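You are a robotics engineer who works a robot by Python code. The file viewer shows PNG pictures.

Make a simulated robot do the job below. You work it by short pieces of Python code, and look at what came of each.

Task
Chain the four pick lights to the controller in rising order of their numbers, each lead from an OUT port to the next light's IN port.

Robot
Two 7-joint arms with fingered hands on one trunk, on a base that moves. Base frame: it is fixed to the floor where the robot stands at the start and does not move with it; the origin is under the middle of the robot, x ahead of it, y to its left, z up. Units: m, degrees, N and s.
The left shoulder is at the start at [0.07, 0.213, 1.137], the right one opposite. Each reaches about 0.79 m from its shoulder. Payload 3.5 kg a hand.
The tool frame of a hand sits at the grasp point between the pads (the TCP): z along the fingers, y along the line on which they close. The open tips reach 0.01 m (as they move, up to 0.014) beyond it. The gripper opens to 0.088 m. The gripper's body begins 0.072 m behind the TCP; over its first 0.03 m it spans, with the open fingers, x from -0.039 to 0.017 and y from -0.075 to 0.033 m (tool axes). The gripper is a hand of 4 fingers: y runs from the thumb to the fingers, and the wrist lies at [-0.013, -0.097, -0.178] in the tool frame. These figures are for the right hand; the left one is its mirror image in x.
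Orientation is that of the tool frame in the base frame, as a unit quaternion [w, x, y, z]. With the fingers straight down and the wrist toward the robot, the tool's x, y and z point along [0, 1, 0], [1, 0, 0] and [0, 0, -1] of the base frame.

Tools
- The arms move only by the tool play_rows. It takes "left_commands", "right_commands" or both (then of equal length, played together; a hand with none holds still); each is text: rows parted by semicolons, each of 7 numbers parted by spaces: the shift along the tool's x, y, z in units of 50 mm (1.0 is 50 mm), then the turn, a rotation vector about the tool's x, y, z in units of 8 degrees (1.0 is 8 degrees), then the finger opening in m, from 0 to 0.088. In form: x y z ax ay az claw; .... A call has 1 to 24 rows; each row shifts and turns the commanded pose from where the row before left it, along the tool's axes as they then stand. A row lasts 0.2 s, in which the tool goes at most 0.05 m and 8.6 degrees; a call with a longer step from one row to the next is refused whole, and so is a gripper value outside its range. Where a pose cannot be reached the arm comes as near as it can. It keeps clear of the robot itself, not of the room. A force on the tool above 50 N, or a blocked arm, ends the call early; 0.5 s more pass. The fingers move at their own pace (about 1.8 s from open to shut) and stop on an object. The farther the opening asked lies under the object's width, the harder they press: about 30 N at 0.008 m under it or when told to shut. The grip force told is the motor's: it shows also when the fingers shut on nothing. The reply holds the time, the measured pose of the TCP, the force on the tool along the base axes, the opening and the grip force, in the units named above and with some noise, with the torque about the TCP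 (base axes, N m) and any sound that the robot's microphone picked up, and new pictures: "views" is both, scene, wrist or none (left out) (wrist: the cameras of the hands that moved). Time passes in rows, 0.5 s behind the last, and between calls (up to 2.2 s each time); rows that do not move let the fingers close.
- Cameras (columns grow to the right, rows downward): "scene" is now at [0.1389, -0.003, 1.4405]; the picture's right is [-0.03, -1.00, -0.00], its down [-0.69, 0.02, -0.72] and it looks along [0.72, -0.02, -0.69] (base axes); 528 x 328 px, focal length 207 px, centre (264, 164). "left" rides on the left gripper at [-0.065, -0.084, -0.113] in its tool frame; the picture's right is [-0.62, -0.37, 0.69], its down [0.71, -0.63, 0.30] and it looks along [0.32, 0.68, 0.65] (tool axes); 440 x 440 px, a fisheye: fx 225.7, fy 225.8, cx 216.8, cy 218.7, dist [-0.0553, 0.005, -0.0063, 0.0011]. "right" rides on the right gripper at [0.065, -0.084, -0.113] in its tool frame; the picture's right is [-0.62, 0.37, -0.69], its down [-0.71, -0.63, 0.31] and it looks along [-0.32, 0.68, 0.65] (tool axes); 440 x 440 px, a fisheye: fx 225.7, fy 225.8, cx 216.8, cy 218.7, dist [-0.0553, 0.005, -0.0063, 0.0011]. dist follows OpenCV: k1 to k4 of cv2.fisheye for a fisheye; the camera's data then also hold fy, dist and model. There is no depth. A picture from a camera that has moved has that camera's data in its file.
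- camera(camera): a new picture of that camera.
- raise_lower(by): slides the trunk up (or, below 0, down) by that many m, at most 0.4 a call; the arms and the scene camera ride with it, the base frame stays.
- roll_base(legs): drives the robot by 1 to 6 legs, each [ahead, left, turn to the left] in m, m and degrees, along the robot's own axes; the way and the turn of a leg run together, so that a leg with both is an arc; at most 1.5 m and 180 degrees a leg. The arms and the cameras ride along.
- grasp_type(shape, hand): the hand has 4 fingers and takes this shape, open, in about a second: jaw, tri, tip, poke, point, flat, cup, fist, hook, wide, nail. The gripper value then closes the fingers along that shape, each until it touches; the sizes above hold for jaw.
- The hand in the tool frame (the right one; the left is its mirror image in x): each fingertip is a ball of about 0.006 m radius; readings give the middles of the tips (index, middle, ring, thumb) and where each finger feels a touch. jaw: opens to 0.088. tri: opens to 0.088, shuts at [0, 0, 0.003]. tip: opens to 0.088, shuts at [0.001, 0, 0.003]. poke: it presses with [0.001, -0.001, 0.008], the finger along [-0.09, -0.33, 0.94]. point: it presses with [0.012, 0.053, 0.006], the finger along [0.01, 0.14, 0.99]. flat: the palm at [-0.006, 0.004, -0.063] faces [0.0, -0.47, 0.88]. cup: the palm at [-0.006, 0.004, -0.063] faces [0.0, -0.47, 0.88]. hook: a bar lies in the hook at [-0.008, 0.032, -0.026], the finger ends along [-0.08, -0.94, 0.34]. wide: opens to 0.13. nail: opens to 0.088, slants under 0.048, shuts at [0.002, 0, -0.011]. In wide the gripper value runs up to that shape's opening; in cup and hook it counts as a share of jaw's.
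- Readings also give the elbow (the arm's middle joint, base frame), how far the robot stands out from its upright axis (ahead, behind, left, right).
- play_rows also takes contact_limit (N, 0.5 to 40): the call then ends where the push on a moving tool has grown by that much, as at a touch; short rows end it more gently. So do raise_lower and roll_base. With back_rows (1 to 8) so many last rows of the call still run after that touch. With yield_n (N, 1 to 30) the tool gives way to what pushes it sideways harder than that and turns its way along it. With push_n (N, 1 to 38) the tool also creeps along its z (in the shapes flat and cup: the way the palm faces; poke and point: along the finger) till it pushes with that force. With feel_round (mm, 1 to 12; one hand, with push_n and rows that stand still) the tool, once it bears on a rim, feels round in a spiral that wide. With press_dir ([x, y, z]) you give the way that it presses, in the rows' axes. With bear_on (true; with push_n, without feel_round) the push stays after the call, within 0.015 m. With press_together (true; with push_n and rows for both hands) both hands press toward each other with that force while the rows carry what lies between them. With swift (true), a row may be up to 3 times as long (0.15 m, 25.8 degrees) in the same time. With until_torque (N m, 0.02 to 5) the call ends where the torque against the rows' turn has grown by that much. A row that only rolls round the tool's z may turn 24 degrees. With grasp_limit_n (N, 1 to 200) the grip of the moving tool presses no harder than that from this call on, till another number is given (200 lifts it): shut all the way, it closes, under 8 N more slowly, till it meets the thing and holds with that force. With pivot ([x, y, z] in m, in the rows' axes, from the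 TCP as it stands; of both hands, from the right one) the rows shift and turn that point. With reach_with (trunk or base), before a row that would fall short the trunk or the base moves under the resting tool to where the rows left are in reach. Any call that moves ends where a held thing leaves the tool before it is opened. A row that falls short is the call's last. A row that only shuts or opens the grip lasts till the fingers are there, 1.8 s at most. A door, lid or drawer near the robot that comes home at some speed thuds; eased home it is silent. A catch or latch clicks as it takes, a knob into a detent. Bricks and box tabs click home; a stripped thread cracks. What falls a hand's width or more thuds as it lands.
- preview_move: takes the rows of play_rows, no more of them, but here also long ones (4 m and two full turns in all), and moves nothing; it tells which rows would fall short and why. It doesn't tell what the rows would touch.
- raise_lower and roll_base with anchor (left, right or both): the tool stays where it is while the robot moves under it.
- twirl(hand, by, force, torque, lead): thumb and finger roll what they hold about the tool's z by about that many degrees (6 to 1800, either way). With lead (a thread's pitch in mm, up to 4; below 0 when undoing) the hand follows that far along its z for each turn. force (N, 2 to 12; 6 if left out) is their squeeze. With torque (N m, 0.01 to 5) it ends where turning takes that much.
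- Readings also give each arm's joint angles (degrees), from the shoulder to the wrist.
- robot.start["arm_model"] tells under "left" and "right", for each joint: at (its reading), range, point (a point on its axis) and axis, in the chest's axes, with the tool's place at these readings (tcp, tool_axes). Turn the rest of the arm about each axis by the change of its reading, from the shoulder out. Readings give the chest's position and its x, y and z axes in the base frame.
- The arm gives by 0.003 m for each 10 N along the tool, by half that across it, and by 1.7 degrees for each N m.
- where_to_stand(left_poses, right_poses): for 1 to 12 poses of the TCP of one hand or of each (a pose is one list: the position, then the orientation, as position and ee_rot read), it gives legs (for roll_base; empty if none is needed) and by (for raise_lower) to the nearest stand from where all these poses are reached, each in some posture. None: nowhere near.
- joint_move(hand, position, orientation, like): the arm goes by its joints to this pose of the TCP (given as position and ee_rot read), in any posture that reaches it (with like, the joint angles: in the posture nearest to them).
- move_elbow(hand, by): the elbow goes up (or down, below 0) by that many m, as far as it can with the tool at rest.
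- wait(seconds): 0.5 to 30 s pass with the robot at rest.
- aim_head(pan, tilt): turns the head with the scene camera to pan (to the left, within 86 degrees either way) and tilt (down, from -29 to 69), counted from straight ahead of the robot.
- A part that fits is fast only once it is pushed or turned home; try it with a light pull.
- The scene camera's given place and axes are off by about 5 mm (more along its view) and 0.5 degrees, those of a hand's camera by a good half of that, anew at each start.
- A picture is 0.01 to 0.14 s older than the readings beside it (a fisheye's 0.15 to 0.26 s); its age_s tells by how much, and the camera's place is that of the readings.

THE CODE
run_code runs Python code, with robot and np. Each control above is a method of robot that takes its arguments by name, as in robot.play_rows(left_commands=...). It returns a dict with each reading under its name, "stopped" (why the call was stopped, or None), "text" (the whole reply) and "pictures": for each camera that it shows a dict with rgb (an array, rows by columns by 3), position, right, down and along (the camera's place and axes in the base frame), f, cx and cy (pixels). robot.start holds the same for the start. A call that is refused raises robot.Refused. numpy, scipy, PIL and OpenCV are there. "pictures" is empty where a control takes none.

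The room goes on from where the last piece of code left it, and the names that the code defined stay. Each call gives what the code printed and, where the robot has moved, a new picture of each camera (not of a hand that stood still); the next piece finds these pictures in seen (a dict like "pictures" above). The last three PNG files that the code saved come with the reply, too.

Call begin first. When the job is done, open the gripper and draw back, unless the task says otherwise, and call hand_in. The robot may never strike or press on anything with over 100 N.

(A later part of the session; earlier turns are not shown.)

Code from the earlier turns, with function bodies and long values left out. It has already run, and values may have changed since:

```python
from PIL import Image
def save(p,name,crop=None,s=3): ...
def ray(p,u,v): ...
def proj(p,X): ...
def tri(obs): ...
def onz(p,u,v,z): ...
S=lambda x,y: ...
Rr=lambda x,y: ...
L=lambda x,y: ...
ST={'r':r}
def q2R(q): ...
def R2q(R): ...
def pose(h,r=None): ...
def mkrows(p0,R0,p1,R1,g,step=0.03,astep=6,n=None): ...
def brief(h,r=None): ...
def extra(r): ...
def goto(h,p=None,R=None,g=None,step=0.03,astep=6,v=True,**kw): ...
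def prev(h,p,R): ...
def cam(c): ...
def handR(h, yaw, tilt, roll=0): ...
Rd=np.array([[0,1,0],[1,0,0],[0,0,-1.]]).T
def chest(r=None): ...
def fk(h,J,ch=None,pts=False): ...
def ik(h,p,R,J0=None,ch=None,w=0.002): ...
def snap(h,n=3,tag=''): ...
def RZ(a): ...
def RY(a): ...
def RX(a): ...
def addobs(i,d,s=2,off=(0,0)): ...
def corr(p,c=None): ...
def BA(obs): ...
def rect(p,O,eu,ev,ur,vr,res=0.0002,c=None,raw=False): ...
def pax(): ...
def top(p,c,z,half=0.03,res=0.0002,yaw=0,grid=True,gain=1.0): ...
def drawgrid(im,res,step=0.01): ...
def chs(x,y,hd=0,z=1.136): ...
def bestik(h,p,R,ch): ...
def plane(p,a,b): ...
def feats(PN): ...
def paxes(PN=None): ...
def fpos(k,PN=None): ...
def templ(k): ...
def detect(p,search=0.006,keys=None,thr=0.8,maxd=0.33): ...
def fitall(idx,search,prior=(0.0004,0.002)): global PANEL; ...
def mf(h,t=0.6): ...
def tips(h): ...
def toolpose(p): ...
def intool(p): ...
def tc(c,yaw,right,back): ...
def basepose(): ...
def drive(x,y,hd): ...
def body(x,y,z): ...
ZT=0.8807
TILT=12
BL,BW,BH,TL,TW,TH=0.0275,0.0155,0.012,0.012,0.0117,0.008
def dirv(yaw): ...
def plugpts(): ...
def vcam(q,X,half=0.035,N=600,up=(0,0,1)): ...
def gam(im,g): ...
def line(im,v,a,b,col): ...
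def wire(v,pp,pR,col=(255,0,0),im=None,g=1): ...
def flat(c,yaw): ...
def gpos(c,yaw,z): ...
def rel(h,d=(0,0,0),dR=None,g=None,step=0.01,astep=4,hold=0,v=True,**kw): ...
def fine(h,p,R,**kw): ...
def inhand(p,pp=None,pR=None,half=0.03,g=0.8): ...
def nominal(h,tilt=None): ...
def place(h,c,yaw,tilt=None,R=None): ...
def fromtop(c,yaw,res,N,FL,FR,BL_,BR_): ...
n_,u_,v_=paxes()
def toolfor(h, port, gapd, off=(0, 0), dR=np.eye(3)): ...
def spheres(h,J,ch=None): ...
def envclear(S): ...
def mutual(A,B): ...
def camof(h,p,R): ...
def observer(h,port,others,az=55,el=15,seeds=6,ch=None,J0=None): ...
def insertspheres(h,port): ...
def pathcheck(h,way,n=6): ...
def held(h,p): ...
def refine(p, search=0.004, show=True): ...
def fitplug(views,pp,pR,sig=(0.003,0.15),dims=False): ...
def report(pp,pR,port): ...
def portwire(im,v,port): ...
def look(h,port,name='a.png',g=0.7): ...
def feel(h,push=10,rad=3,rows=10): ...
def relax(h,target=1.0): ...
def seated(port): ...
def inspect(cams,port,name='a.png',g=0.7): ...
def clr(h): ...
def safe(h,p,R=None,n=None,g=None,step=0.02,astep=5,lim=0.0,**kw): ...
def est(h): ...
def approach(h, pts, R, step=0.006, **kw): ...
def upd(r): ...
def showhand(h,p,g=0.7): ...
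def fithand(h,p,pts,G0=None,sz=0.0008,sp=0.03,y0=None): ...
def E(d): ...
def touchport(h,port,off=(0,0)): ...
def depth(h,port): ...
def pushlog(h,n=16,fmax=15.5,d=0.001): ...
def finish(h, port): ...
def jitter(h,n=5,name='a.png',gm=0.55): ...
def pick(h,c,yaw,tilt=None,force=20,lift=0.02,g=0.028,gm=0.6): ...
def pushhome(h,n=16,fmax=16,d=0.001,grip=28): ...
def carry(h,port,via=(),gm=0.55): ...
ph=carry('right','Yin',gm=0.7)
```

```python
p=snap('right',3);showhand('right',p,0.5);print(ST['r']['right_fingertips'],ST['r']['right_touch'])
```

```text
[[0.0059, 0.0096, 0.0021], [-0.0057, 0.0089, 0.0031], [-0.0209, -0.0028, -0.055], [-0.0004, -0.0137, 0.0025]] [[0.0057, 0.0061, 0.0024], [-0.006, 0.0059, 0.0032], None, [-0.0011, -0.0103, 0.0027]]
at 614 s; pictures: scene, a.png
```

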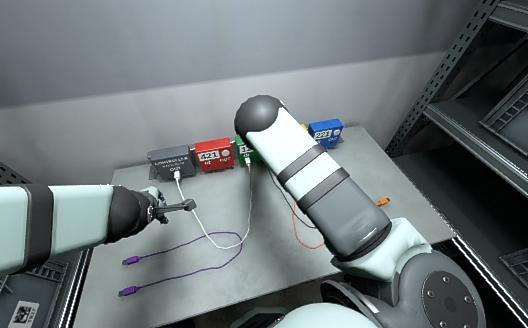

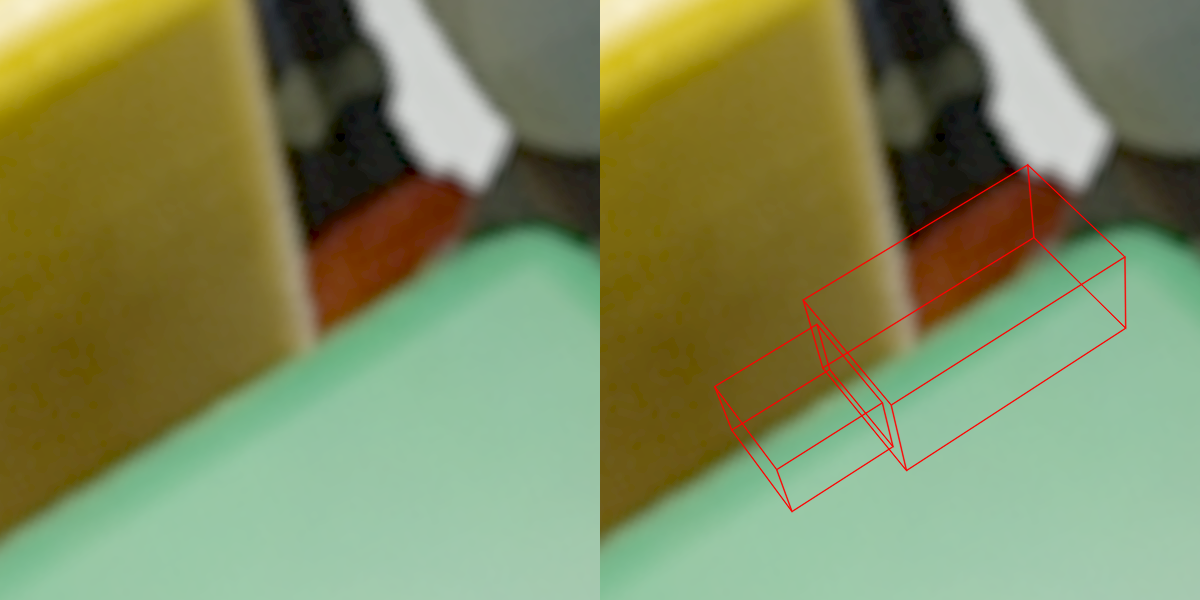

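```python
ok=pushhome('right',n=18,grip=25);depth('right','Yin');print(ok)
```

```text
n -22.3 F nuv [-1.6 -2.7 -0.6] T [0.0, -0.02, 0.08] 0.0088 24.4 []
n -23.7 F nuv [-2.6 -2.3 -0.7] T [-0.03, 0.04, 0.04] 0.0084 25.0 []
n -22.6 F nuv [-4.4 -1.1 -0.8] T [0.01, -0.02, 0.05] 0.0084 25.2 []
n -22.1 F nuv [-5.9 -2.6 -1.2] T [-0.01, 0.0, 0.04] 0.0081 24.6 []
n -22.1 F nuv [-7.7 -0.8 -1.3] T [0.01, -0.05, 0.04] 0.0074 25.3 []
n -20.5 F nuv [-8.9 -0.4 -1.1] T [0.0, 0.01, 0.06] 0.0075 25.2 []
n -20.8 F nuv [-10.5  -1.5  -1. ] T [0.0, 0.05, 0.05] 0.0068 25.3 []
n -20.1 F nuv [-9.6 -1.7 -1.3] T [-0.06, 0.01, 0.1] 0.0075 24.4 []
n -17.6 F nuv [-9.5 -2.  -1.4] T [-0.01, 0.02, 0.13] 0.0087 25.1 []
n -18.4 F nuv [-8.9 -1.7 -1.4] T [-0.02, 0.01, 0.02] 0.0085 24.9 []
n -16.1 F nuv [-9.6 -1.6 -1.2] T [0.0, 0.03, 0.02] 0.0084 24.8 []
n -16.7 F nuv [-9.4 -1.3 -1.2] T [0.0, 0.04, 0.01] 0.0084 24.9 []
n -14.9 F nuv [-9.5 -1.4 -1.3] T [0.01, 0.03, 0.02] 0.0084 25.3 ['heard: snap']
n -13.7 F nuv [-9.  -1.9 -1.7] T [0.0, 0.01, 0.14] 0.0094 24.6 []
n -13.4 F nuv [-10.9  -1.7  -1.6] T [-0.01, 0.01, 0.13] 0.0094 25.2 []
tip: gap -16.9 right -1.4 down 0.0 mm; roll -0.0 pitch(down+) 0.3 yaw(left+) 0.0
True
at 630 s; pictures: scene, right
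```

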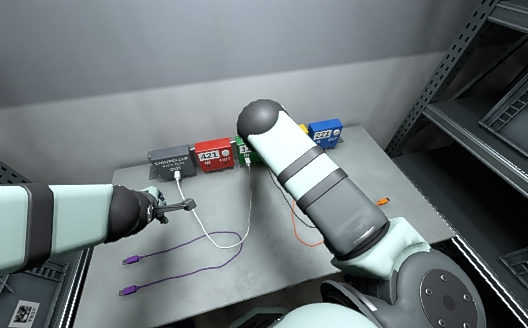

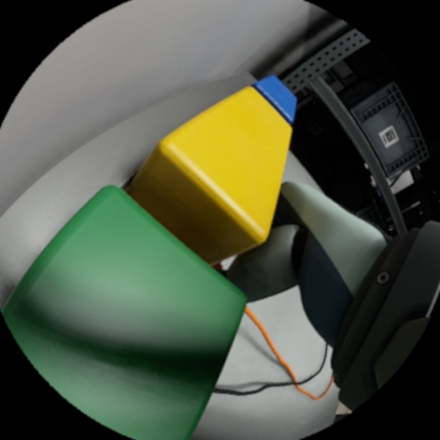

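```python
finish('right','Yin')
inspect(['right'],'Yin',g=0.7)
safe('right',[0.90,-0.15,1.0],handR('right',-10,TILT))
safe('right',[0.80,-0.29,0.98],handR('right',-70,TILT))
p=snap('right',3)
Image.fromarray(top(p,(0.773,-0.328),ZT+BH,half=0.06,yaw=-77,res=0.00015,gain=0.7)).save('b.png')
```

```text
-9.8  -7.4  -4.4  -3.4  -2.2  0.2  -0.0  2.3  
tip: gap -14.5 right -1.7 down -0.9 mm; roll 0.1 pitch(down+) -0.3 yaw(left+) 0.1
right at [1.0144, -0.034, 0.9336] F [0.83, 0.64, 0.06] T [-0.01, 0.03, 0.0] gap 0.0304 gf 0.1
right at [0.9647, -0.0371, 0.9618] F [-0.8, -0.6, -0.2] T [0.0, -0.01, -0.03] gap 0.0303 gf 0.1
refine [] [0. 0. 0. 0. 0. 0.] res None
right at [0.8991, -0.1513, 0.9991] J [130.5, -3.7, -25.2, 112.6, 18.5, -20.4, 102.8] clear [0.105 0.117 0.558 0.437]
right at [0.7994, -0.2897, 0.9811] J [128.4, 22.3, -34.1, 99.3, 25.5, -47.1, 127.5] clear [0.086 0.153 0.646 0.304]
at 650 s; pictures: scene, right, a.png, b.png
```

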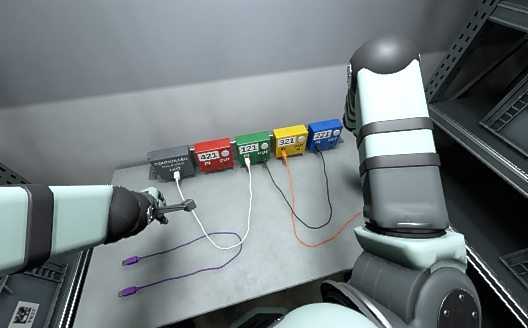

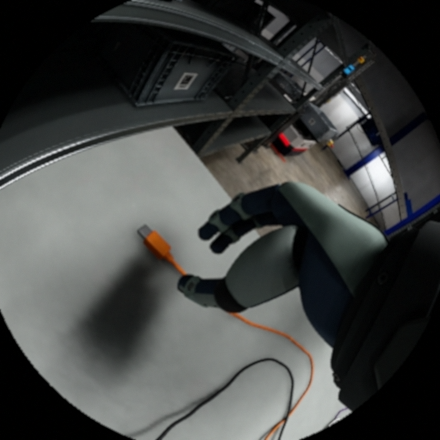

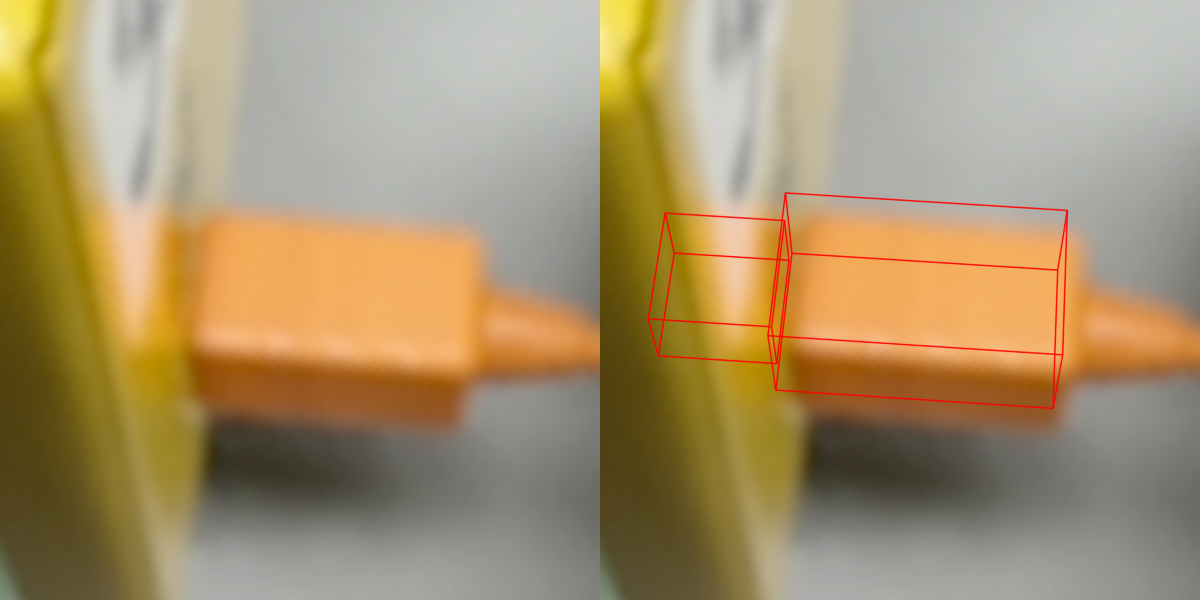

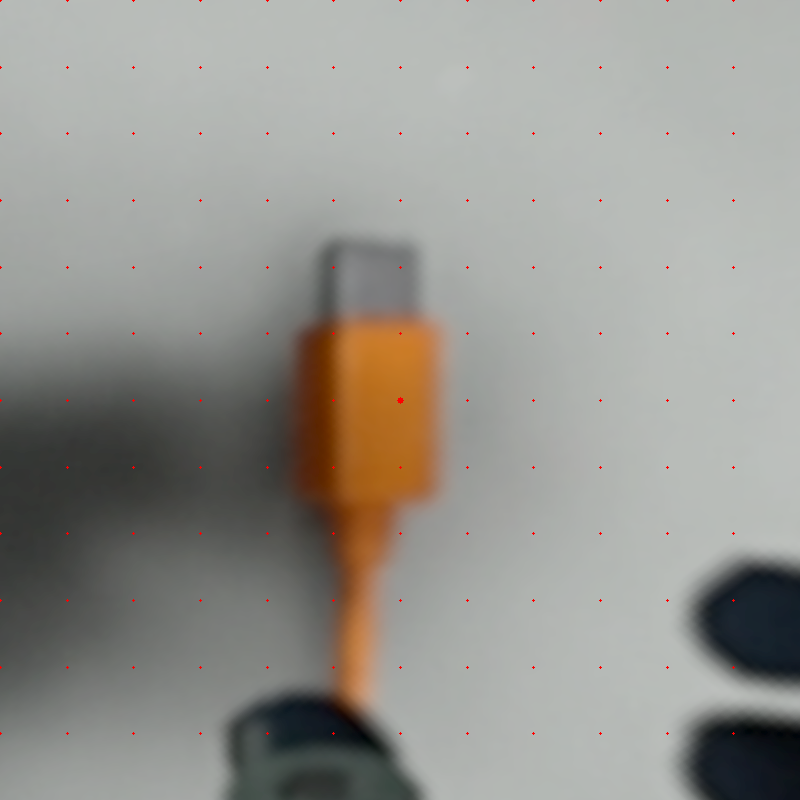

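```python
o2,yo2=fromtop((0.773,-0.328),-77,0.00015,800,(333,318),(441,320),(330,505),(438,505));print(o2,yo2)
safe('right',gpos(o2,yo2,0.94),handR('right',yo2,TILT))
ph=pick('right',o2,yo2,gm=0.7)
ph=carry('right','Bout',via=[([0.82,-0.315,0.94],handR('right',-55,TILT)),([0.90,-0.285,0.94],handR('right',-20,TILT))],gm=0.7);print(mf('right'))
Image.fromarray(jitter('right',4,gm=0.7)).save('b.png')
```

```text
[ 0.77471434 -0.32575687] -77.92404535277271
right at [0.775, -0.3238, 0.9395] J [123.7, 31.5, -33.8, 94.5, 24.8, -45.4, 131.2] clear [0.044 0.16  0.646 0.258]
left over mm [ 0.1  0.1 -0.2]
   | right_touch: [-, [-0.0107, 0.0184, 0.0105], -, -]
   | stopped in row 10 (right hand): the force on the tool changed by as much as was asked; the commanded pose now lies on the row's line, as far along as the tool got
right at [0.7757, -0.3245, 0.8917] F [0.5, -0.8, 1.1] T [0.05, 0.04, -0.01] gap 0.0305 gf 0.0
   | right_touch: [[0.0076, 0.0072, 0.0025], [-0.0072, 0.0065, 0.0033], -, [0.0001, -0.0094, 0.002]]
right at [0.7738, -0.3239, 0.892] F [-0.08, -0.13, 0.62] T [-0.01, 0.0, 0.01] gap 0.0089 gf 20.0
   | right_touch: [[0.0077, 0.0059, 0.0027], [-0.0073, 0.007, 0.0023], -, [0.0003, -0.0091, 0.0017]]
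right at [0.7738, -0.3231, 0.9112] F [0.22, 0.34, 0.13] T [-0.01, 0.02, 0.01] gap 0.0089 gf 20.2
gap 0.0087 gf 20.7 tips mm [[8.2, 10.5, 2.8], [-7.9, 10.0, 3.1], [0.8, -13.0, 2.2]] sd max 0.35
right at [0.8215, -0.317, 0.94] J [120.6, 24.4, -33.5, 96.1, 22.9, -35.0, 118.3] clear [0.046 0.117 0.646 0.286]
right at [0.8991, -0.286, 0.9405] J [117.9, 15.3, -34.6, 98.0, 15.5, -16.9, 99.8] clear [0.043 0.069 0.646 0.306]
right at [0.9729, -0.2456, 0.9322] J [114.2, 12.5, -33.8, 91.2, 9.8, -9.4, 85.1] clear [0.038 0.034 0.628 0.341]
17 [[ 0.008   0.0066  0.0038]
 [-0.0073  0.0074  0.0028]
 [ 0.0003 -0.009   0.0021]] 0.0006 0.0089
[ 0.16  0.42 -0.47]
gap 0.0088 gf 20.3 tips mm [[7.8, 9.7, 4.4], [-7.9, 10.0, 3.1], [0.2, -13.7, 2.4]] sd max 0.0
at 678 s; pictures: scene, right, a.png, b.png
```

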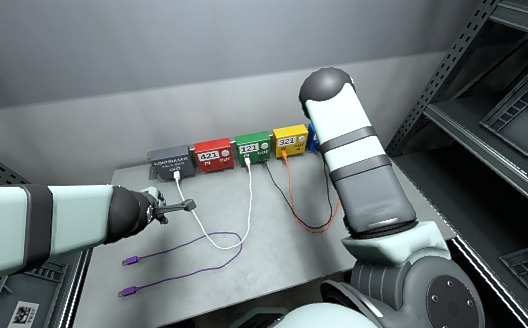

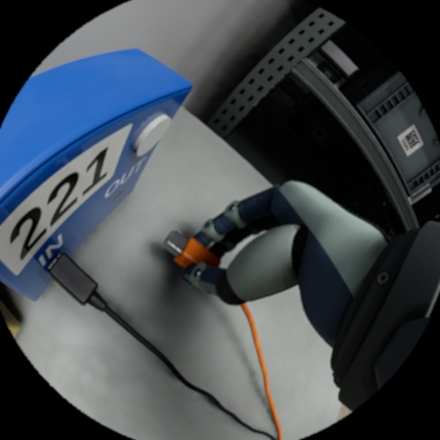

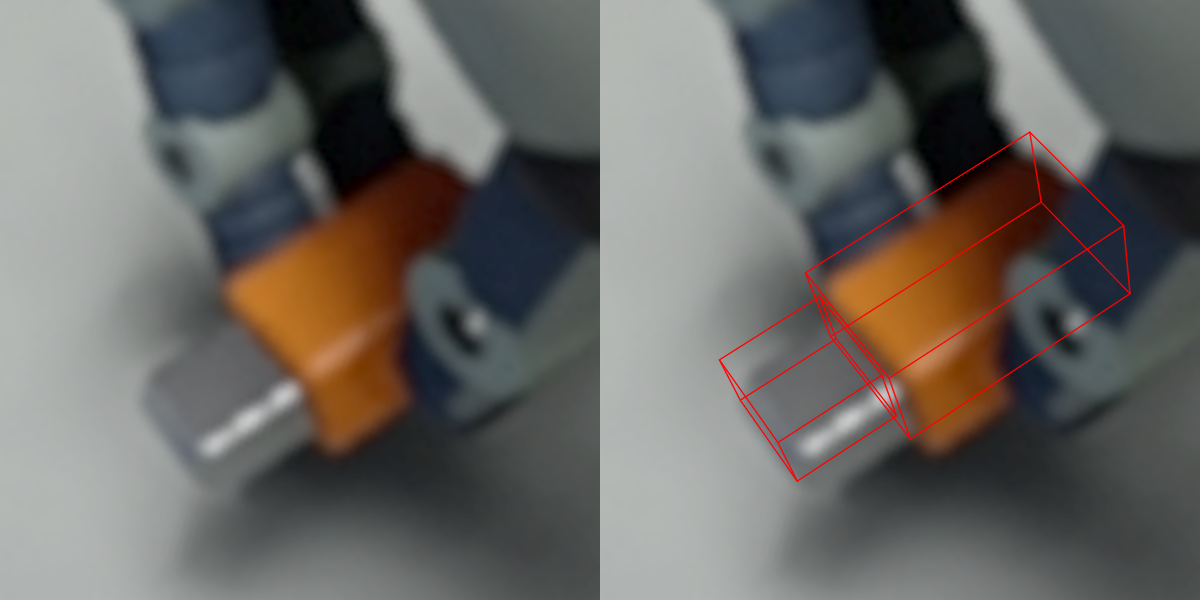

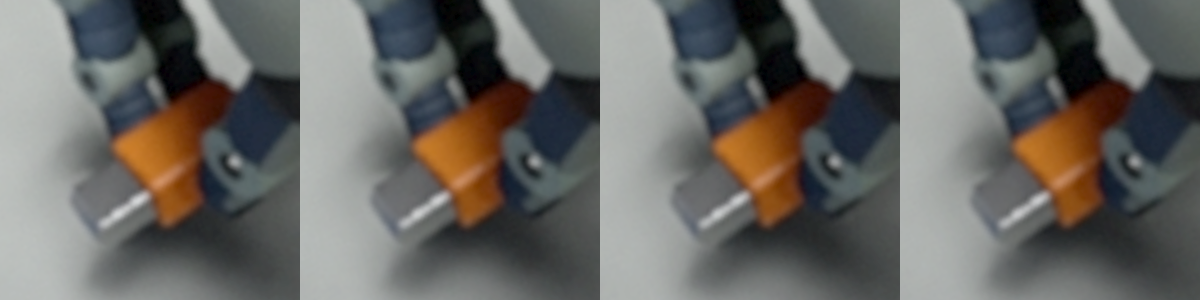

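```python
fithand('right',ph,E({'sRU-bRU':[(230,276),(320,218),(410,162)],'sLD-bLD':[(345,455),(402,415)],'tRU-rRU':[(152,375),(228,322)],'tLD-rLD':[(228,495),(308,442)],'tRD-tLD':[(145,418),(198,483)],'sRU-sLU':[(235,315),(290,375)],'bRU-bLU':[(462,178)]}))
touchport('right','Bout',off=(-0.0014,0.0007))
```

```text
y0 -0.001 shift mm [ 0.2  2.9 -0.4] rot deg [ 0.8 -0.9  3.7] res [-2.  -1.1  0.2  1.7  2.2  0.2  0.2 -0.7  0.4 -0.2 -0.  -0.4 -0.2  1.
 -1.5  0.1 -0.8  0.5 -0.5  0.9]
[ 0.0151 -0.0029  0.009 ]
left over mm [ 0.1  0.  -0.1]
   | right_touch: [[0.0075, 0.006, 0.0031], [-0.0066, 0.0065, 0.0032], -, [0.0002, -0.0094, 0.0014]]
   | stopped in row 10 (right hand): the force on the tool changed by as much as was asked; the commanded pose now lies on the row's line, as far along as the tool got
right at [1.0198, -0.2424, 0.9332] F [-2.4, 0.8, -0.3] T [0.0, 0.01, -0.02] gap 0.0084 gf 20.5
F nuv [-2.5 -0.3  0.3]
tip: gap -2.3 right -1.3 down -0.0 mm; roll -0.0 pitch(down+) -0.2 yaw(left+) 0.0
at 689 s; pictures: scene, right, a.png
```

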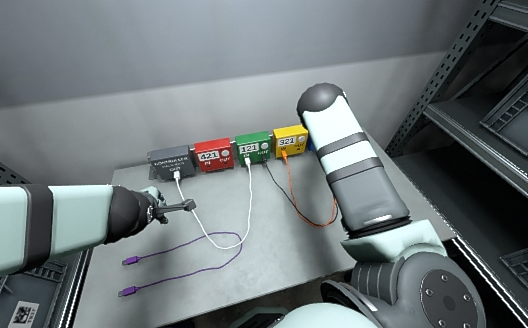

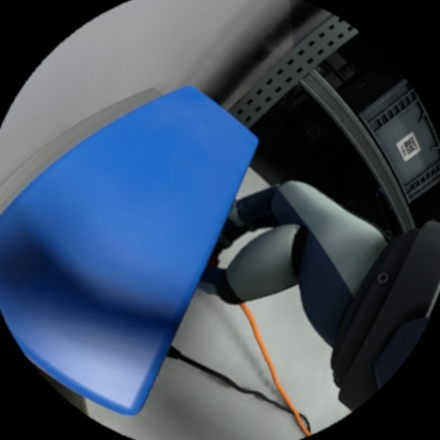

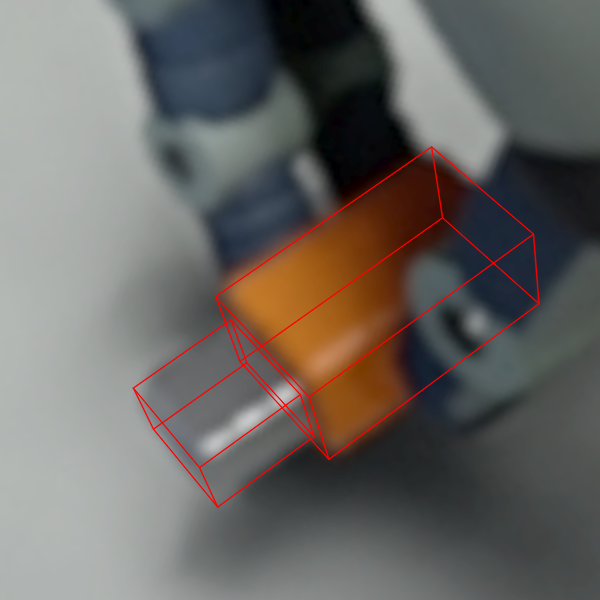

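```python
pushlog('right',n=4,fmax=6);depth('right','Bout')
```

```text
n -25.0 F nuv [-3.3 -0.9  0.1] T [-0.01, -0.01, 0.02] 0.0075 []
n -24.9 F nuv [-3.8 -0.3  0.3] T [0.0, -0.01, 0.03] 0.0076 []
n -23.8 F nuv [-3.4 -0.6 -0.3] T [0.01, -0.02, 0.01] 0.0073 []
n -23.6 F nuv [-3.1 -0.6  0.1] T [0.0, 0.01, 0.02] 0.0073 []
tip: gap -5.1 right -1.7 down 0.4 mm; roll -0.1 pitch(down+) -0.1 yaw(left+) 0.0
at 692 s; pictures: scene
```

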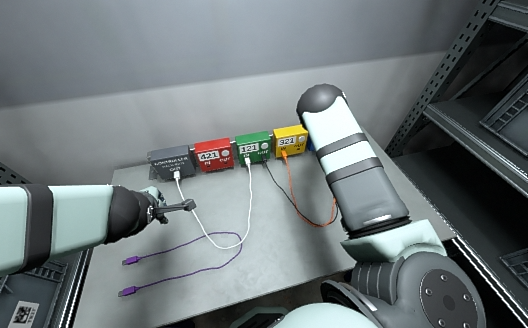

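```python
ok=pushhome('right',n=16,grip=30);depth('right','Bout');print(ok)
```

```text
n -21.8 F nuv [-4.  -1.8 -0.1] T [0.03, 0.02, 0.05] 0.0067 30.1 []
n -21.5 F nuv [-5.4 -2.2 -0.1] T [0.01, 0.01, 0.02] 0.0067 30.7 []
n -21.4 F nuv [-6.2 -1.9 -0.4] T [0.0, -0.03, 0.0] 0.0065 29.7 []
n -20.3 F nuv [-7.3 -1.9 -0.6] T [-0.02, 0.0, 0.03] 0.0067 29.6 []
n -20.2 F nuv [-7.7 -2.  -0.7] T [-0.01, 0.06, 0.06] 0.0067 29.9 []
n -20.0 F nuv [-9.3 -2.  -0.8] T [0.03, 0.01, 0.02] 0.0067 30.0 []
n -19.8 F nuv [-9.6 -1.2 -0.5] T [0.03, 0.02, 0.02] 0.0067 30.4 []
n -18.3 F nuv [-10.9  -1.8  -0.9] T [0.02, 0.04, 0.05] 0.0067 30.0 []
n -17.9 F nuv [-11.6  -1.1  -1.1] T [0.01, 0.06, 0.04] 0.0067 29.4 []
n -15.6 F nuv [-8.9 -1.5 -1.2] T [0.03, -0.01, 0.05] 0.0067 29.9 ['heard: snap']
n -15.2 F nuv [-9.5 -1.7  0.1] T [0.06, 0.04, 0.06] 0.0067 30.6 []
n -14.5 F nuv [-10.9  -1.5  -1.5] T [-0.01, 0.03, 0.05] 0.0067 30.2 []
tip: gap -14.3 right -0.9 down 0.3 mm; roll -0.0 pitch(down+) 0.0 yaw(left+) -0.3
True
at 704 s; pictures: scene, right
```

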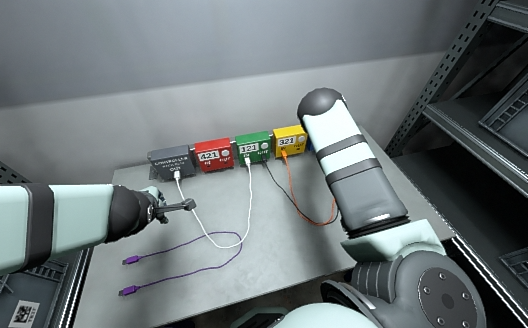

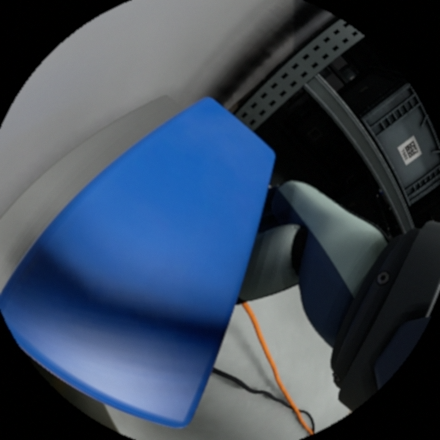

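```python
finish('right','Bout')
inspect(['right'],'Bout',g=0.7)
safe('right',[0.90,-0.20,1.04],handR('right',30,TILT))
safe('right',[0.86,-0.05,1.06],handR('right',70,TILT))
r=upd(robot.aim_head(pan=-15,tilt=58));p=snap('scene',2)
Image.fromarray(top(p,(0.80,0.13),ZT+0.003,half=0.5,yaw=0,res=0.0008,grid=False)[250:1000]).save('b.png')
```

```text
-9.0  -6.8  -5.3  -3.1  -0.4  0.3  2.5  
tip: gap -11.7 right -2.7 down 0.4 mm; roll -0.0 pitch(down+) -0.3 yaw(left+) 0.3
right at [1.029, -0.24, 0.9328] F [0.57, 0.29, -0.15] T [-0.01, -0.01, -0.01] gap 0.0284 gf 0.0
right at [0.9795, -0.2434, 0.9617] F [-0.2, 0.1, -0.5] T [0.0, 0.01, -0.01] gap 0.0284 gf 0.1
refine [] [0. 0. 0. 0. 0. 0.] res None
right at [0.9002, -0.1986, 1.0409] J [141.6, 3.7, -43.5, 123.7, -3.0, 9.7, 53.5] clear [0.144 0.126 0.614 0.379]
right at [0.8611, -0.0504, 1.0611] J [154.6, -2.2, -35.3, 140.1, -18.2, 20.1, 17.7] clear [0.166 0.151 0.599 0.513]
at 722 s; pictures: scene, right, a.png, b.png
```

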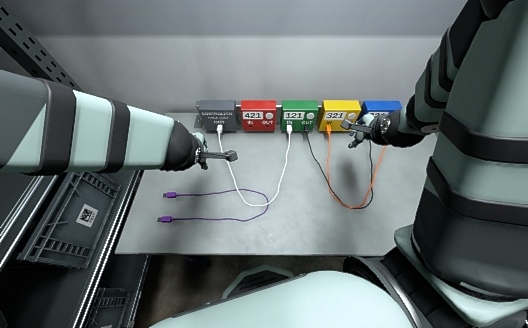

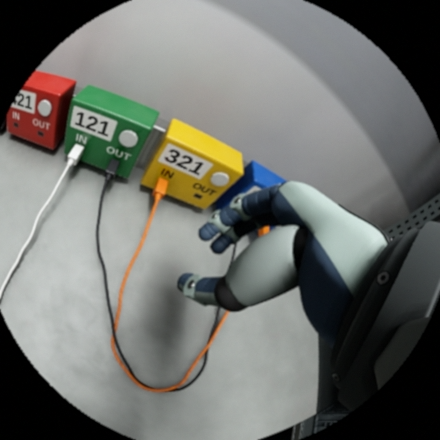

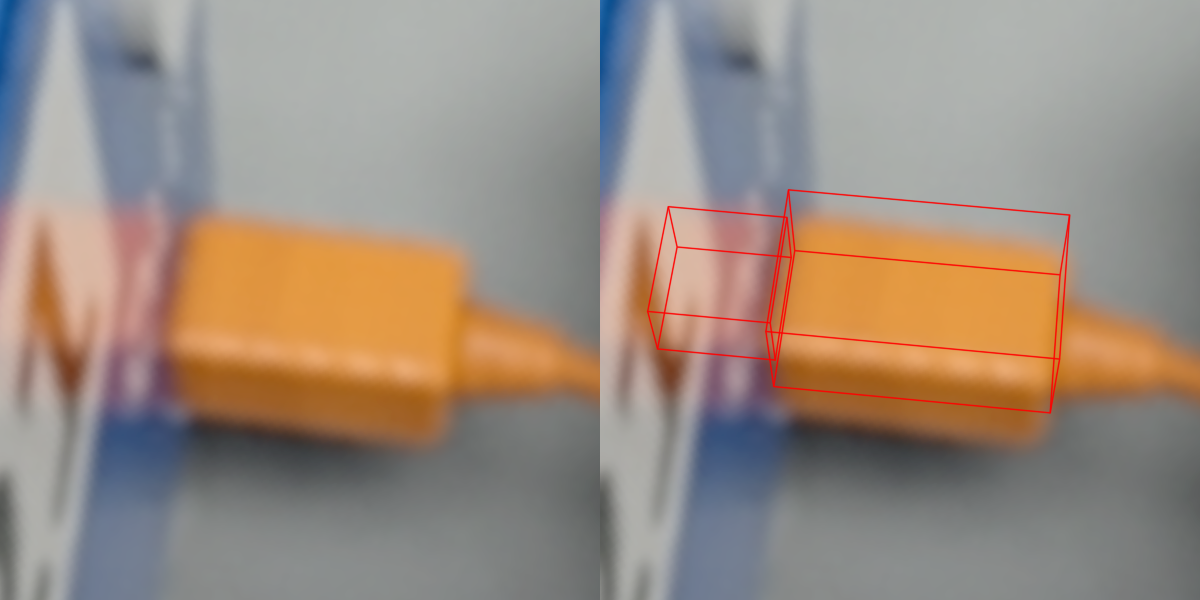

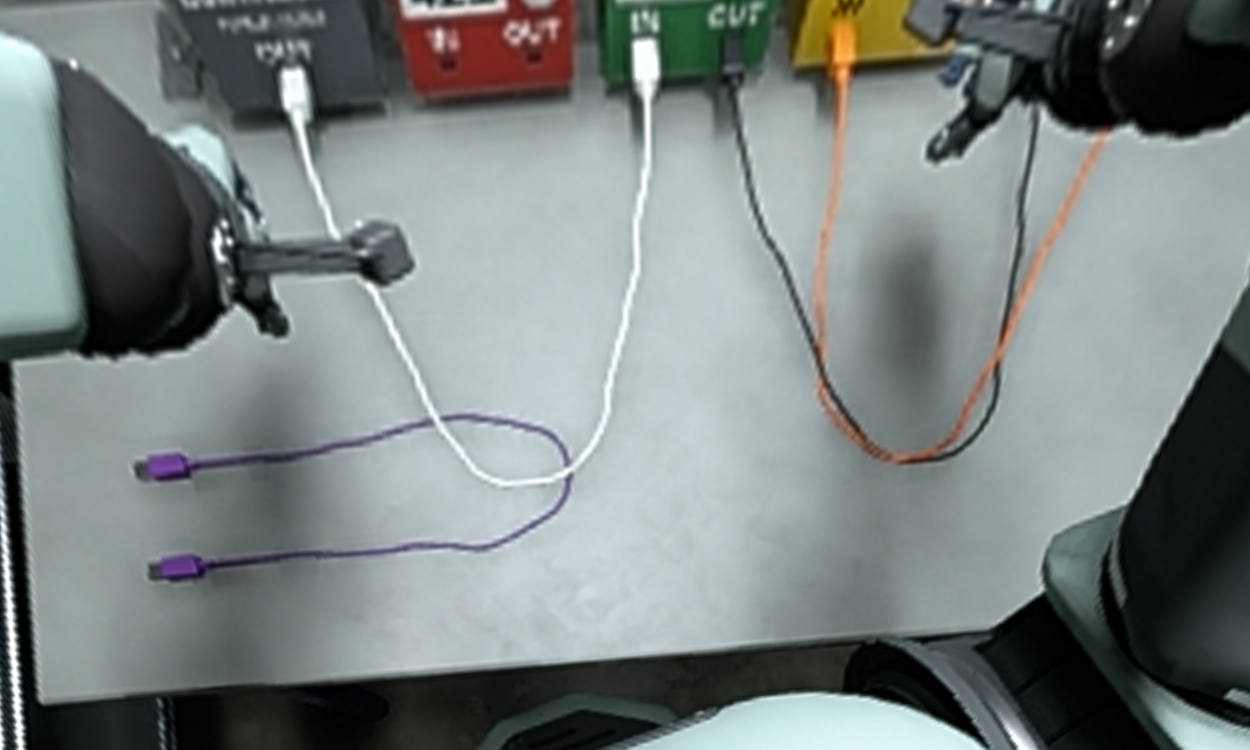

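```python
for st in [(0.22,0.22,28,1.236),(0.26,0.22,28,1.236)]:
    ch=chs(*st);print(st)
    for c,y in [((0.69,0.22),110),((0.60,0.17),110),((0.72,0.45),85)]:
        print(' ',c,ik('right',gpos(c,y,0.892),handR('right',y,TILT),[120,20,20,110,30,30,20],ch))
for st in [(0.34,0.26,32,1.236),(0.34,0.24,35,1.236),(0.35,0.22,28,1.236)]:
    ch=chs(*st);print(st)
    for k in ['Rin','Yout']:
        print(' ',k,ik('right',fpos(k)-0.014*n_,handR('right',4,TILT),[105,0,10,60,50,-20,70],ch))
    print('  p2',ik('right',gpos((0.68,0.35),120,0.892),handR('right',120,TILT),[120,20,20,110,30,30,20],ch))
Rl=RZ(basepose()[2]-20)@RY(-45)@Rd
print(ik('left',body(0.47,0.08,1.22),Rl))
safe('left',body(0.47,0.08,1.22),Rl)
print(ST['r']['stands out'],ST['r']['left_elbow'])
```

```text
(0.22, 0.22, 28, 1.236)
  (0.69, 0.22) (array([111.,  56.,  28., 129.,  16.,  44., -34.]), np.float64(0.0), np.float64(0.0))
  (0.6, 0.17) (array([111.,  61.,   2., 144., -29.,  54., -72.]), np.float64(6.9), np.float64(0.9))
  (0.72, 0.45) (array([99., -3., 50., 84., 61., 24., 37.]), np.float64(0.0), np.float64(0.0))
(0.26, 0.22, 28, 1.236)
  (0.69, 0.22) (array([101.,  61.,  39., 136.,  21.,  53., -35.]), np.float64(0.0), np.float64(0.0))
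  (0.6, 0.17) (array([ 88.,  67.,  13., 144., -47.,  52., -95.]), np.float64(27.5), np.float64(3.3))
  (0.72, 0.45) (array([101.,  -7.,  49.,  90.,  64.,  24.,  47.]), np.float64(0.0), np.float64(0.0))
(0.34, 0.26, 32, 1.236)
  Rin (array([104.,  -2.,   2.,  63.,  53., -39.,  90.]), np.float64(0.0), np.float64(0.0))
  Yout (array([114.,  32., -27.,  78.,  22., -14.,  76.]), np.float64(0.0), np.float64(0.0))
  p2 (array([105.,   9.,  35., 141.,  52.,  63.,  37.]), np.float64(0.0), np.float64(0.0))
(0.34, 0.24, 35, 1.236)
  Rin (array([104.,  -1.,   1.,  64.,  52., -40.,  91.]), np.float64(0.0), np.float64(0.0))
  Yout (array([115.,  31., -31.,  81.,  20., -14.,  79.]), np.float64(0.0), np.float64(0.0))
  p2 (array([106.,   4.,  34., 140.,  57.,  61.,  48.]), np.float64(0.1), np.float64(0.0))
(0.35, 0.22, 28, 1.236)
  Rin (array([ 97., -14.,  -3.,  48.,  54., -51.,  88.]), np.float64(0.0), np.float64(0.0))
  Yout (array([114.,  26., -16.,  80.,  33., -14.,  75.]), np.float64(0.0), np.float64(0.0))
  p2 (array([103.,   3.,  45., 133.,  58.,  55.,  36.]), np.float64(0.0), np.float64(0.0))
(array([133.,  46.,  70., 144.,  52.,  53., -19.]), np.float64(1.5), np.float64(0.2))
   | left hand out of reach, approached as far as the arm can: row 3 (row 3: joint 4 at its end (1 is at the shoulder); short by 0.007 m and 2.0 degrees)
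[0.292 0.286 0.063 0.909] [152.9, 33.4, 47.1, 144.2, 36.7, 51.1, -10.9]
Traceback (most recent call last):
  File "code86", line 13, in <module>
    safe('left',body(0.47,0.08,1.22),Rl)
    ~~~~^^^^^^^^^^^^^^^^^^^^^^^^^^^^^^^^
  File "code47", line 13, in safe
    extra(r);print(c,r[h+'_joint angles']);raise RuntimeError('halt')
                                           ^^^^^^^^^^^^^^^^^^^^^^^^^^
RuntimeError: halt
at 726 s; pictures: scene, left
```

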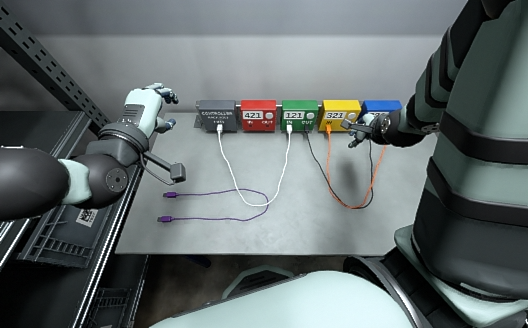

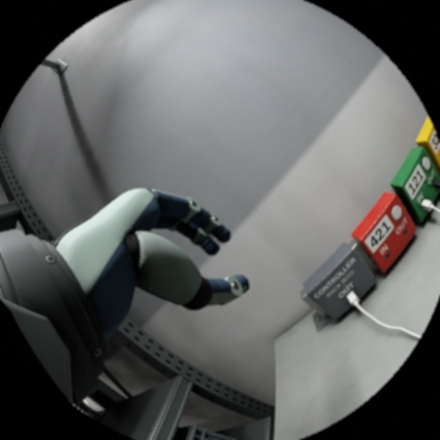

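```python
safe('left',body(0.47,0.07,1.08),RZ(10)@Rd)
safe('right',body(0.46,-0.22,1.07),RZ(15)@Rd)
drive(0.34,0.0,-8)
upd(robot.aim_head(pan=35,tilt=55))
for c,y in [((0.728,0.499),92),((0.648,0.49),92)]:
    print(ik('left',gpos(c,y,0.892),handR('left',y,TILT),[110,25,-10,85,40,-45,125]))
print(ik('left',[0.78,0.50,1.15],handR('left',70,TILT),[110,25,-10,85,40,-45,125]))
print(ik('left',gpos((0.80,0.06),-30,0.892),handR('left',-30,TILT),[110,0,10,85,40,0,70]))
print(ik('left',fpos('Rin')-0.014*n_,handR('left',4,TILT),[105,0,10,60,50,-20,70]))
```

```text
left at [0.7765, 0.368, 1.0807] J [141.9, 15.9, 46.7, 123.3, 43.1, 8.3, 0.2] clear [0.186 0.204 0.121 0.89 ]
right at [0.8674, 0.091, 1.0698] J [157.1, -12.0, -12.3, 131.8, -14.0, 10.3, 5.3] clear [0.174 0.135 0.51  0.537]
base [ 0.34  -0.    -8.077] [0.525, 0.265, 0.345, 0.275] None
(array([107.,  35.,  -6.,  72.,  50., -54., 124.]), np.float64(0.0), np.float64(0.0))
(array([120.,  42., -11.,  95.,  48., -38., 131.]), np.float64(0.0), np.float64(0.0))
(array([133.,   9., -38.,  78.,  45., -71.,  94.]), np.float64(0.0), np.float64(0.0))
(array([110., -12.,  37., 107.,  68.,   6.,  94.]), np.float64(0.0), np.float64(0.0))
(array([ 99.,  -3.,   0.,  50.,  50., -36.,  73.]), np.float64(0.0), np.float64(0.0))
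at 738 s; pictures: scene, right, left
```

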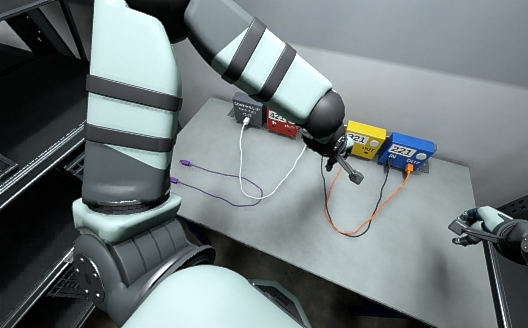

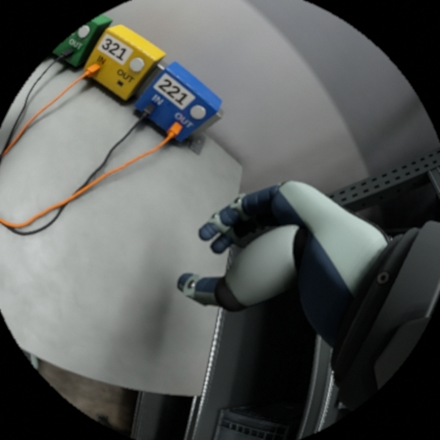

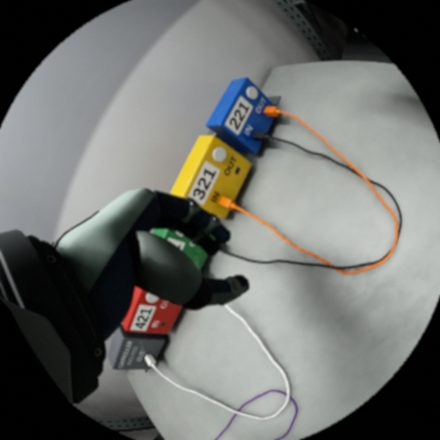

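```python
safe('left',[0.82,0.25,1.04],handR('left',-20,TILT))
safe('left',[0.76,0.42,1.0],handR('left',50,TILT))
safe('left',[0.725,0.465,0.94],handR('left',90,TILT))
p=snap('left',3)
Image.fromarray(top(p,(0.728,0.499),ZT+BH,half=0.04,yaw=90,res=0.0001,gain=0.6)).save('a.png')
```

```text
left at [0.8191, 0.2507, 1.0396] J [141.1, 22.8, 26.8, 127.4, 68.1, 3.4, 74.3] clear [0.144 0.177 0.334 0.718]
left at [0.7601, 0.4187, 1.0015] J [133.8, 29.5, 4.7, 104.2, 68.8, -26.3, 102.9] clear [0.105 0.163 0.222 0.773]
left at [0.7252, 0.4627, 0.9396] J [117.9, 39.0, 4.4, 80.7, 70.1, -45.0, 117.1] clear [0.043 0.151 0.137 0.773]
at 754 s; pictures: scene, left, a.png
```

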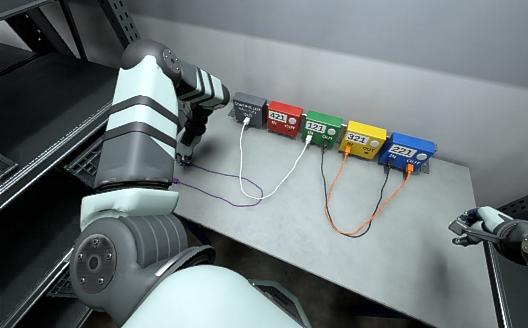

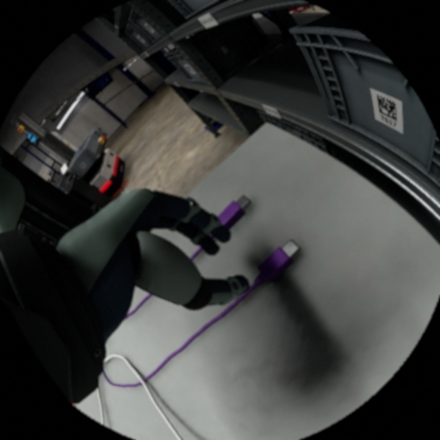

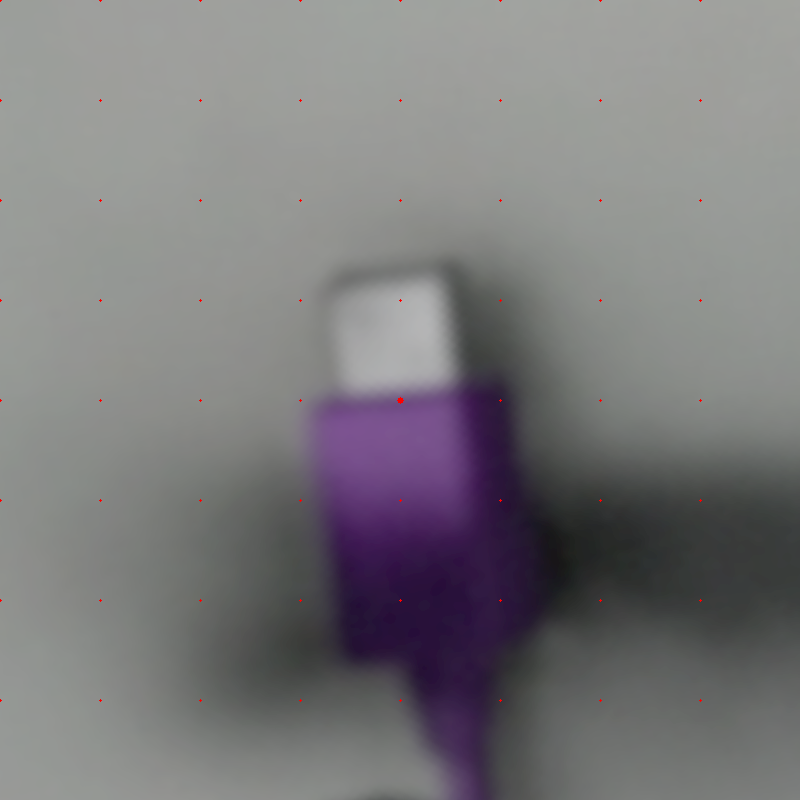

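```python
p1,yp1=fromtop((0.728,0.499),90,0.0001,800,(308,400),(465,385),(337,672),(494,655));print(p1,yp1)
safe('right',[0.78,-0.12,1.06],RZ(70)@Rd)
ph=pick('left',p1,yp1,gm=0.6)
safe('left',[0.76,0.50,1.00],handR('left',85,TILT),step=0.01,astep=4)
safe('left',[0.78,0.51,1.10],handR('left',75,TILT),step=0.01,astep=4);print(mf('left'))
p=snap('right',2);save(p,'a.png',None,2)
```

```text
[0.7281 0.4862] 96.10803831818262
right at [0.7807, -0.1202, 1.0589] J [143.7, -4.2, -1.5, 109.8, -42.4, -17.5, -57.1] clear [0.163 0.223 0.751 0.322]
left over mm [-0.3  0.1 -0.6]
   | left_touch: [-, [0.0111, 0.0178, 0.0102], -, -]
   | stopped in row 10 (left hand): the force on the tool changed by as much as was asked; the commanded pose now lies on the row's line, as far along as the tool got
left at [0.7292, 0.4846, 0.8917] F [0.0, 0.0, 0.8] T [-0.03, 0.0, 0.03] gap 0.0281 gf 0.1
   | left_touch: [[-0.007, 0.0051, 0.0028], [0.0084, 0.0052, 0.0025], -, [0.0003, -0.0106, 0.0029]]
left at [0.7293, 0.485, 0.8929] F [-0.33, -0.06, 0.4] T [0.0, -0.01, 0.01] gap 0.0104 gf 20.5
   | left_touch: [[-0.0051, 0.0063, 0.0045], [0.0078, 0.0054, 0.0031], -, [0.0007, -0.0098, 0.0029]]
left at [0.7282, 0.4843, 0.9109] F [-0.1, -0.09, -0.06] T [0.01, 0.01, 0.02] gap 0.0083 gf 20.2
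gap 0.0077 gf 20.2 tips mm [[-5.2, 8.6, 4.0], [7.9, 9.3, 3.6], [0.4, -14.0, 2.1]] sd max 0.85
left at [0.76, 0.5004, 1.002] J [119.6, 30.0, -9.6, 70.2, 68.8, -57.5, 101.5] clear [0.105 0.155 0.11  0.772]
left at [0.7807, 0.5091, 1.1001] J [127.9, 20.4, -22.6, 69.6, 70.0, -64.3, 83.8] clear [0.204 0.208 0.119 0.772]
[-0.34 -0.19 -0.18]
at 783 s; pictures: scene, right, left, b.png, a.png
```

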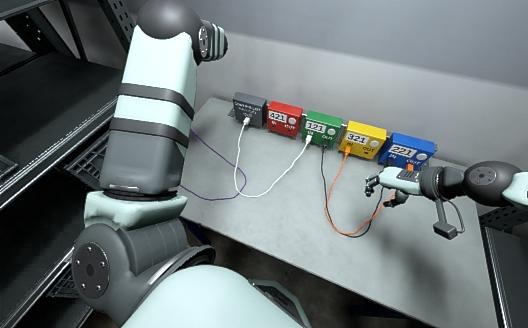

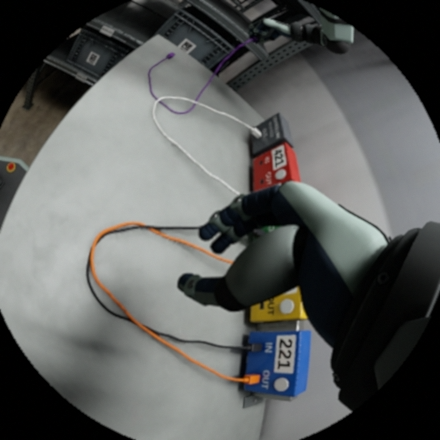

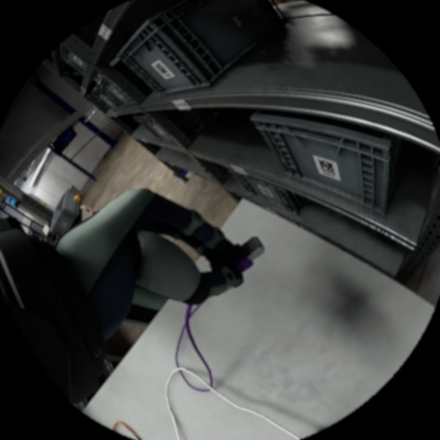

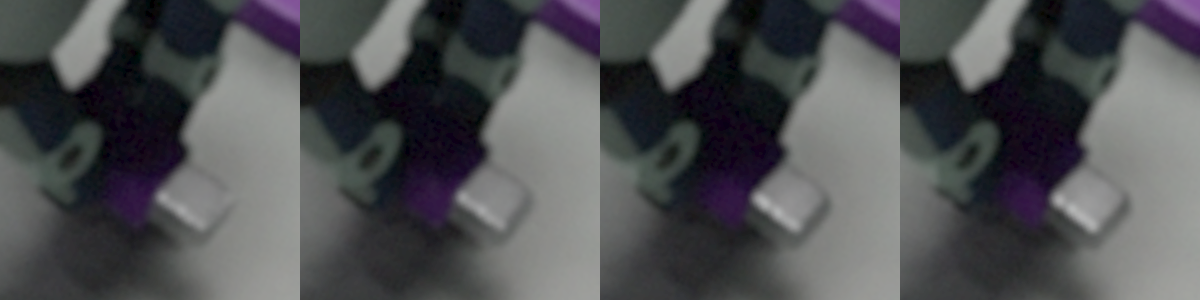

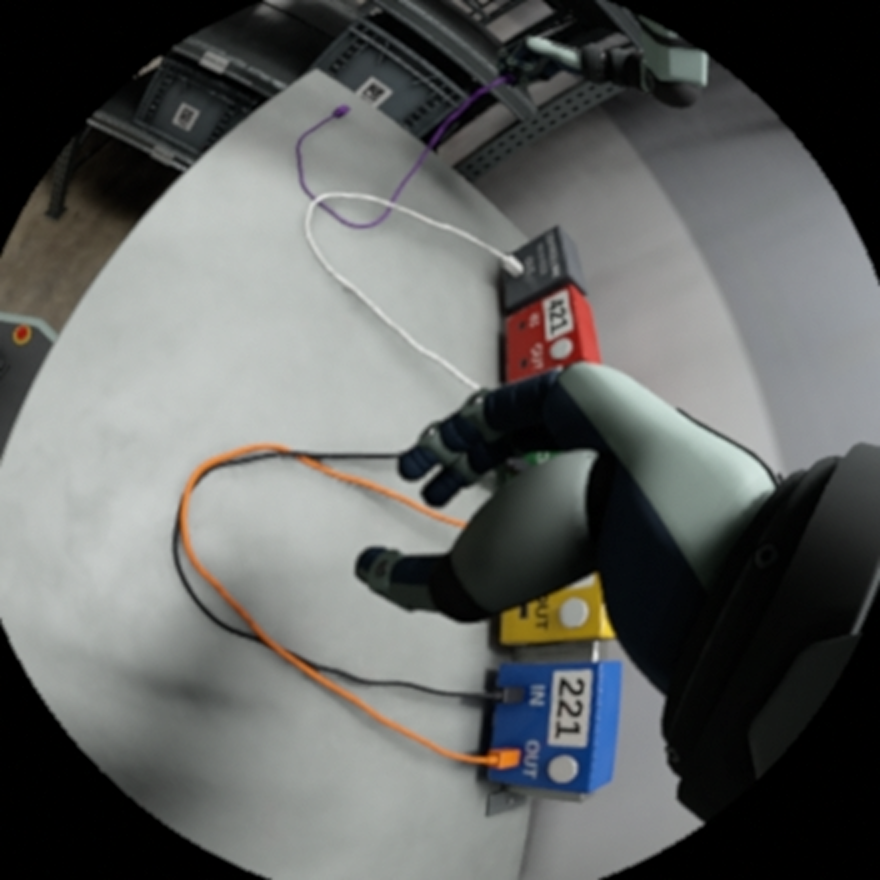

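```python
safe('left',[0.67,0.51,1.14],handR('left',75,TILT),step=0.01,astep=4);print(mf('left'))
p=snap('right',2);save(p,'a.png',(100,0,330,200),4)
```

```text
left at [0.67, 0.5113, 1.1397] J [155.0, 22.1, -27.0, 100.8, 68.5, -49.5, 90.9] clear [0.242 0.314 0.118 0.772]
[-0.21  0.02 -0.03]
at 788 s; pictures: scene, left, a.png
```

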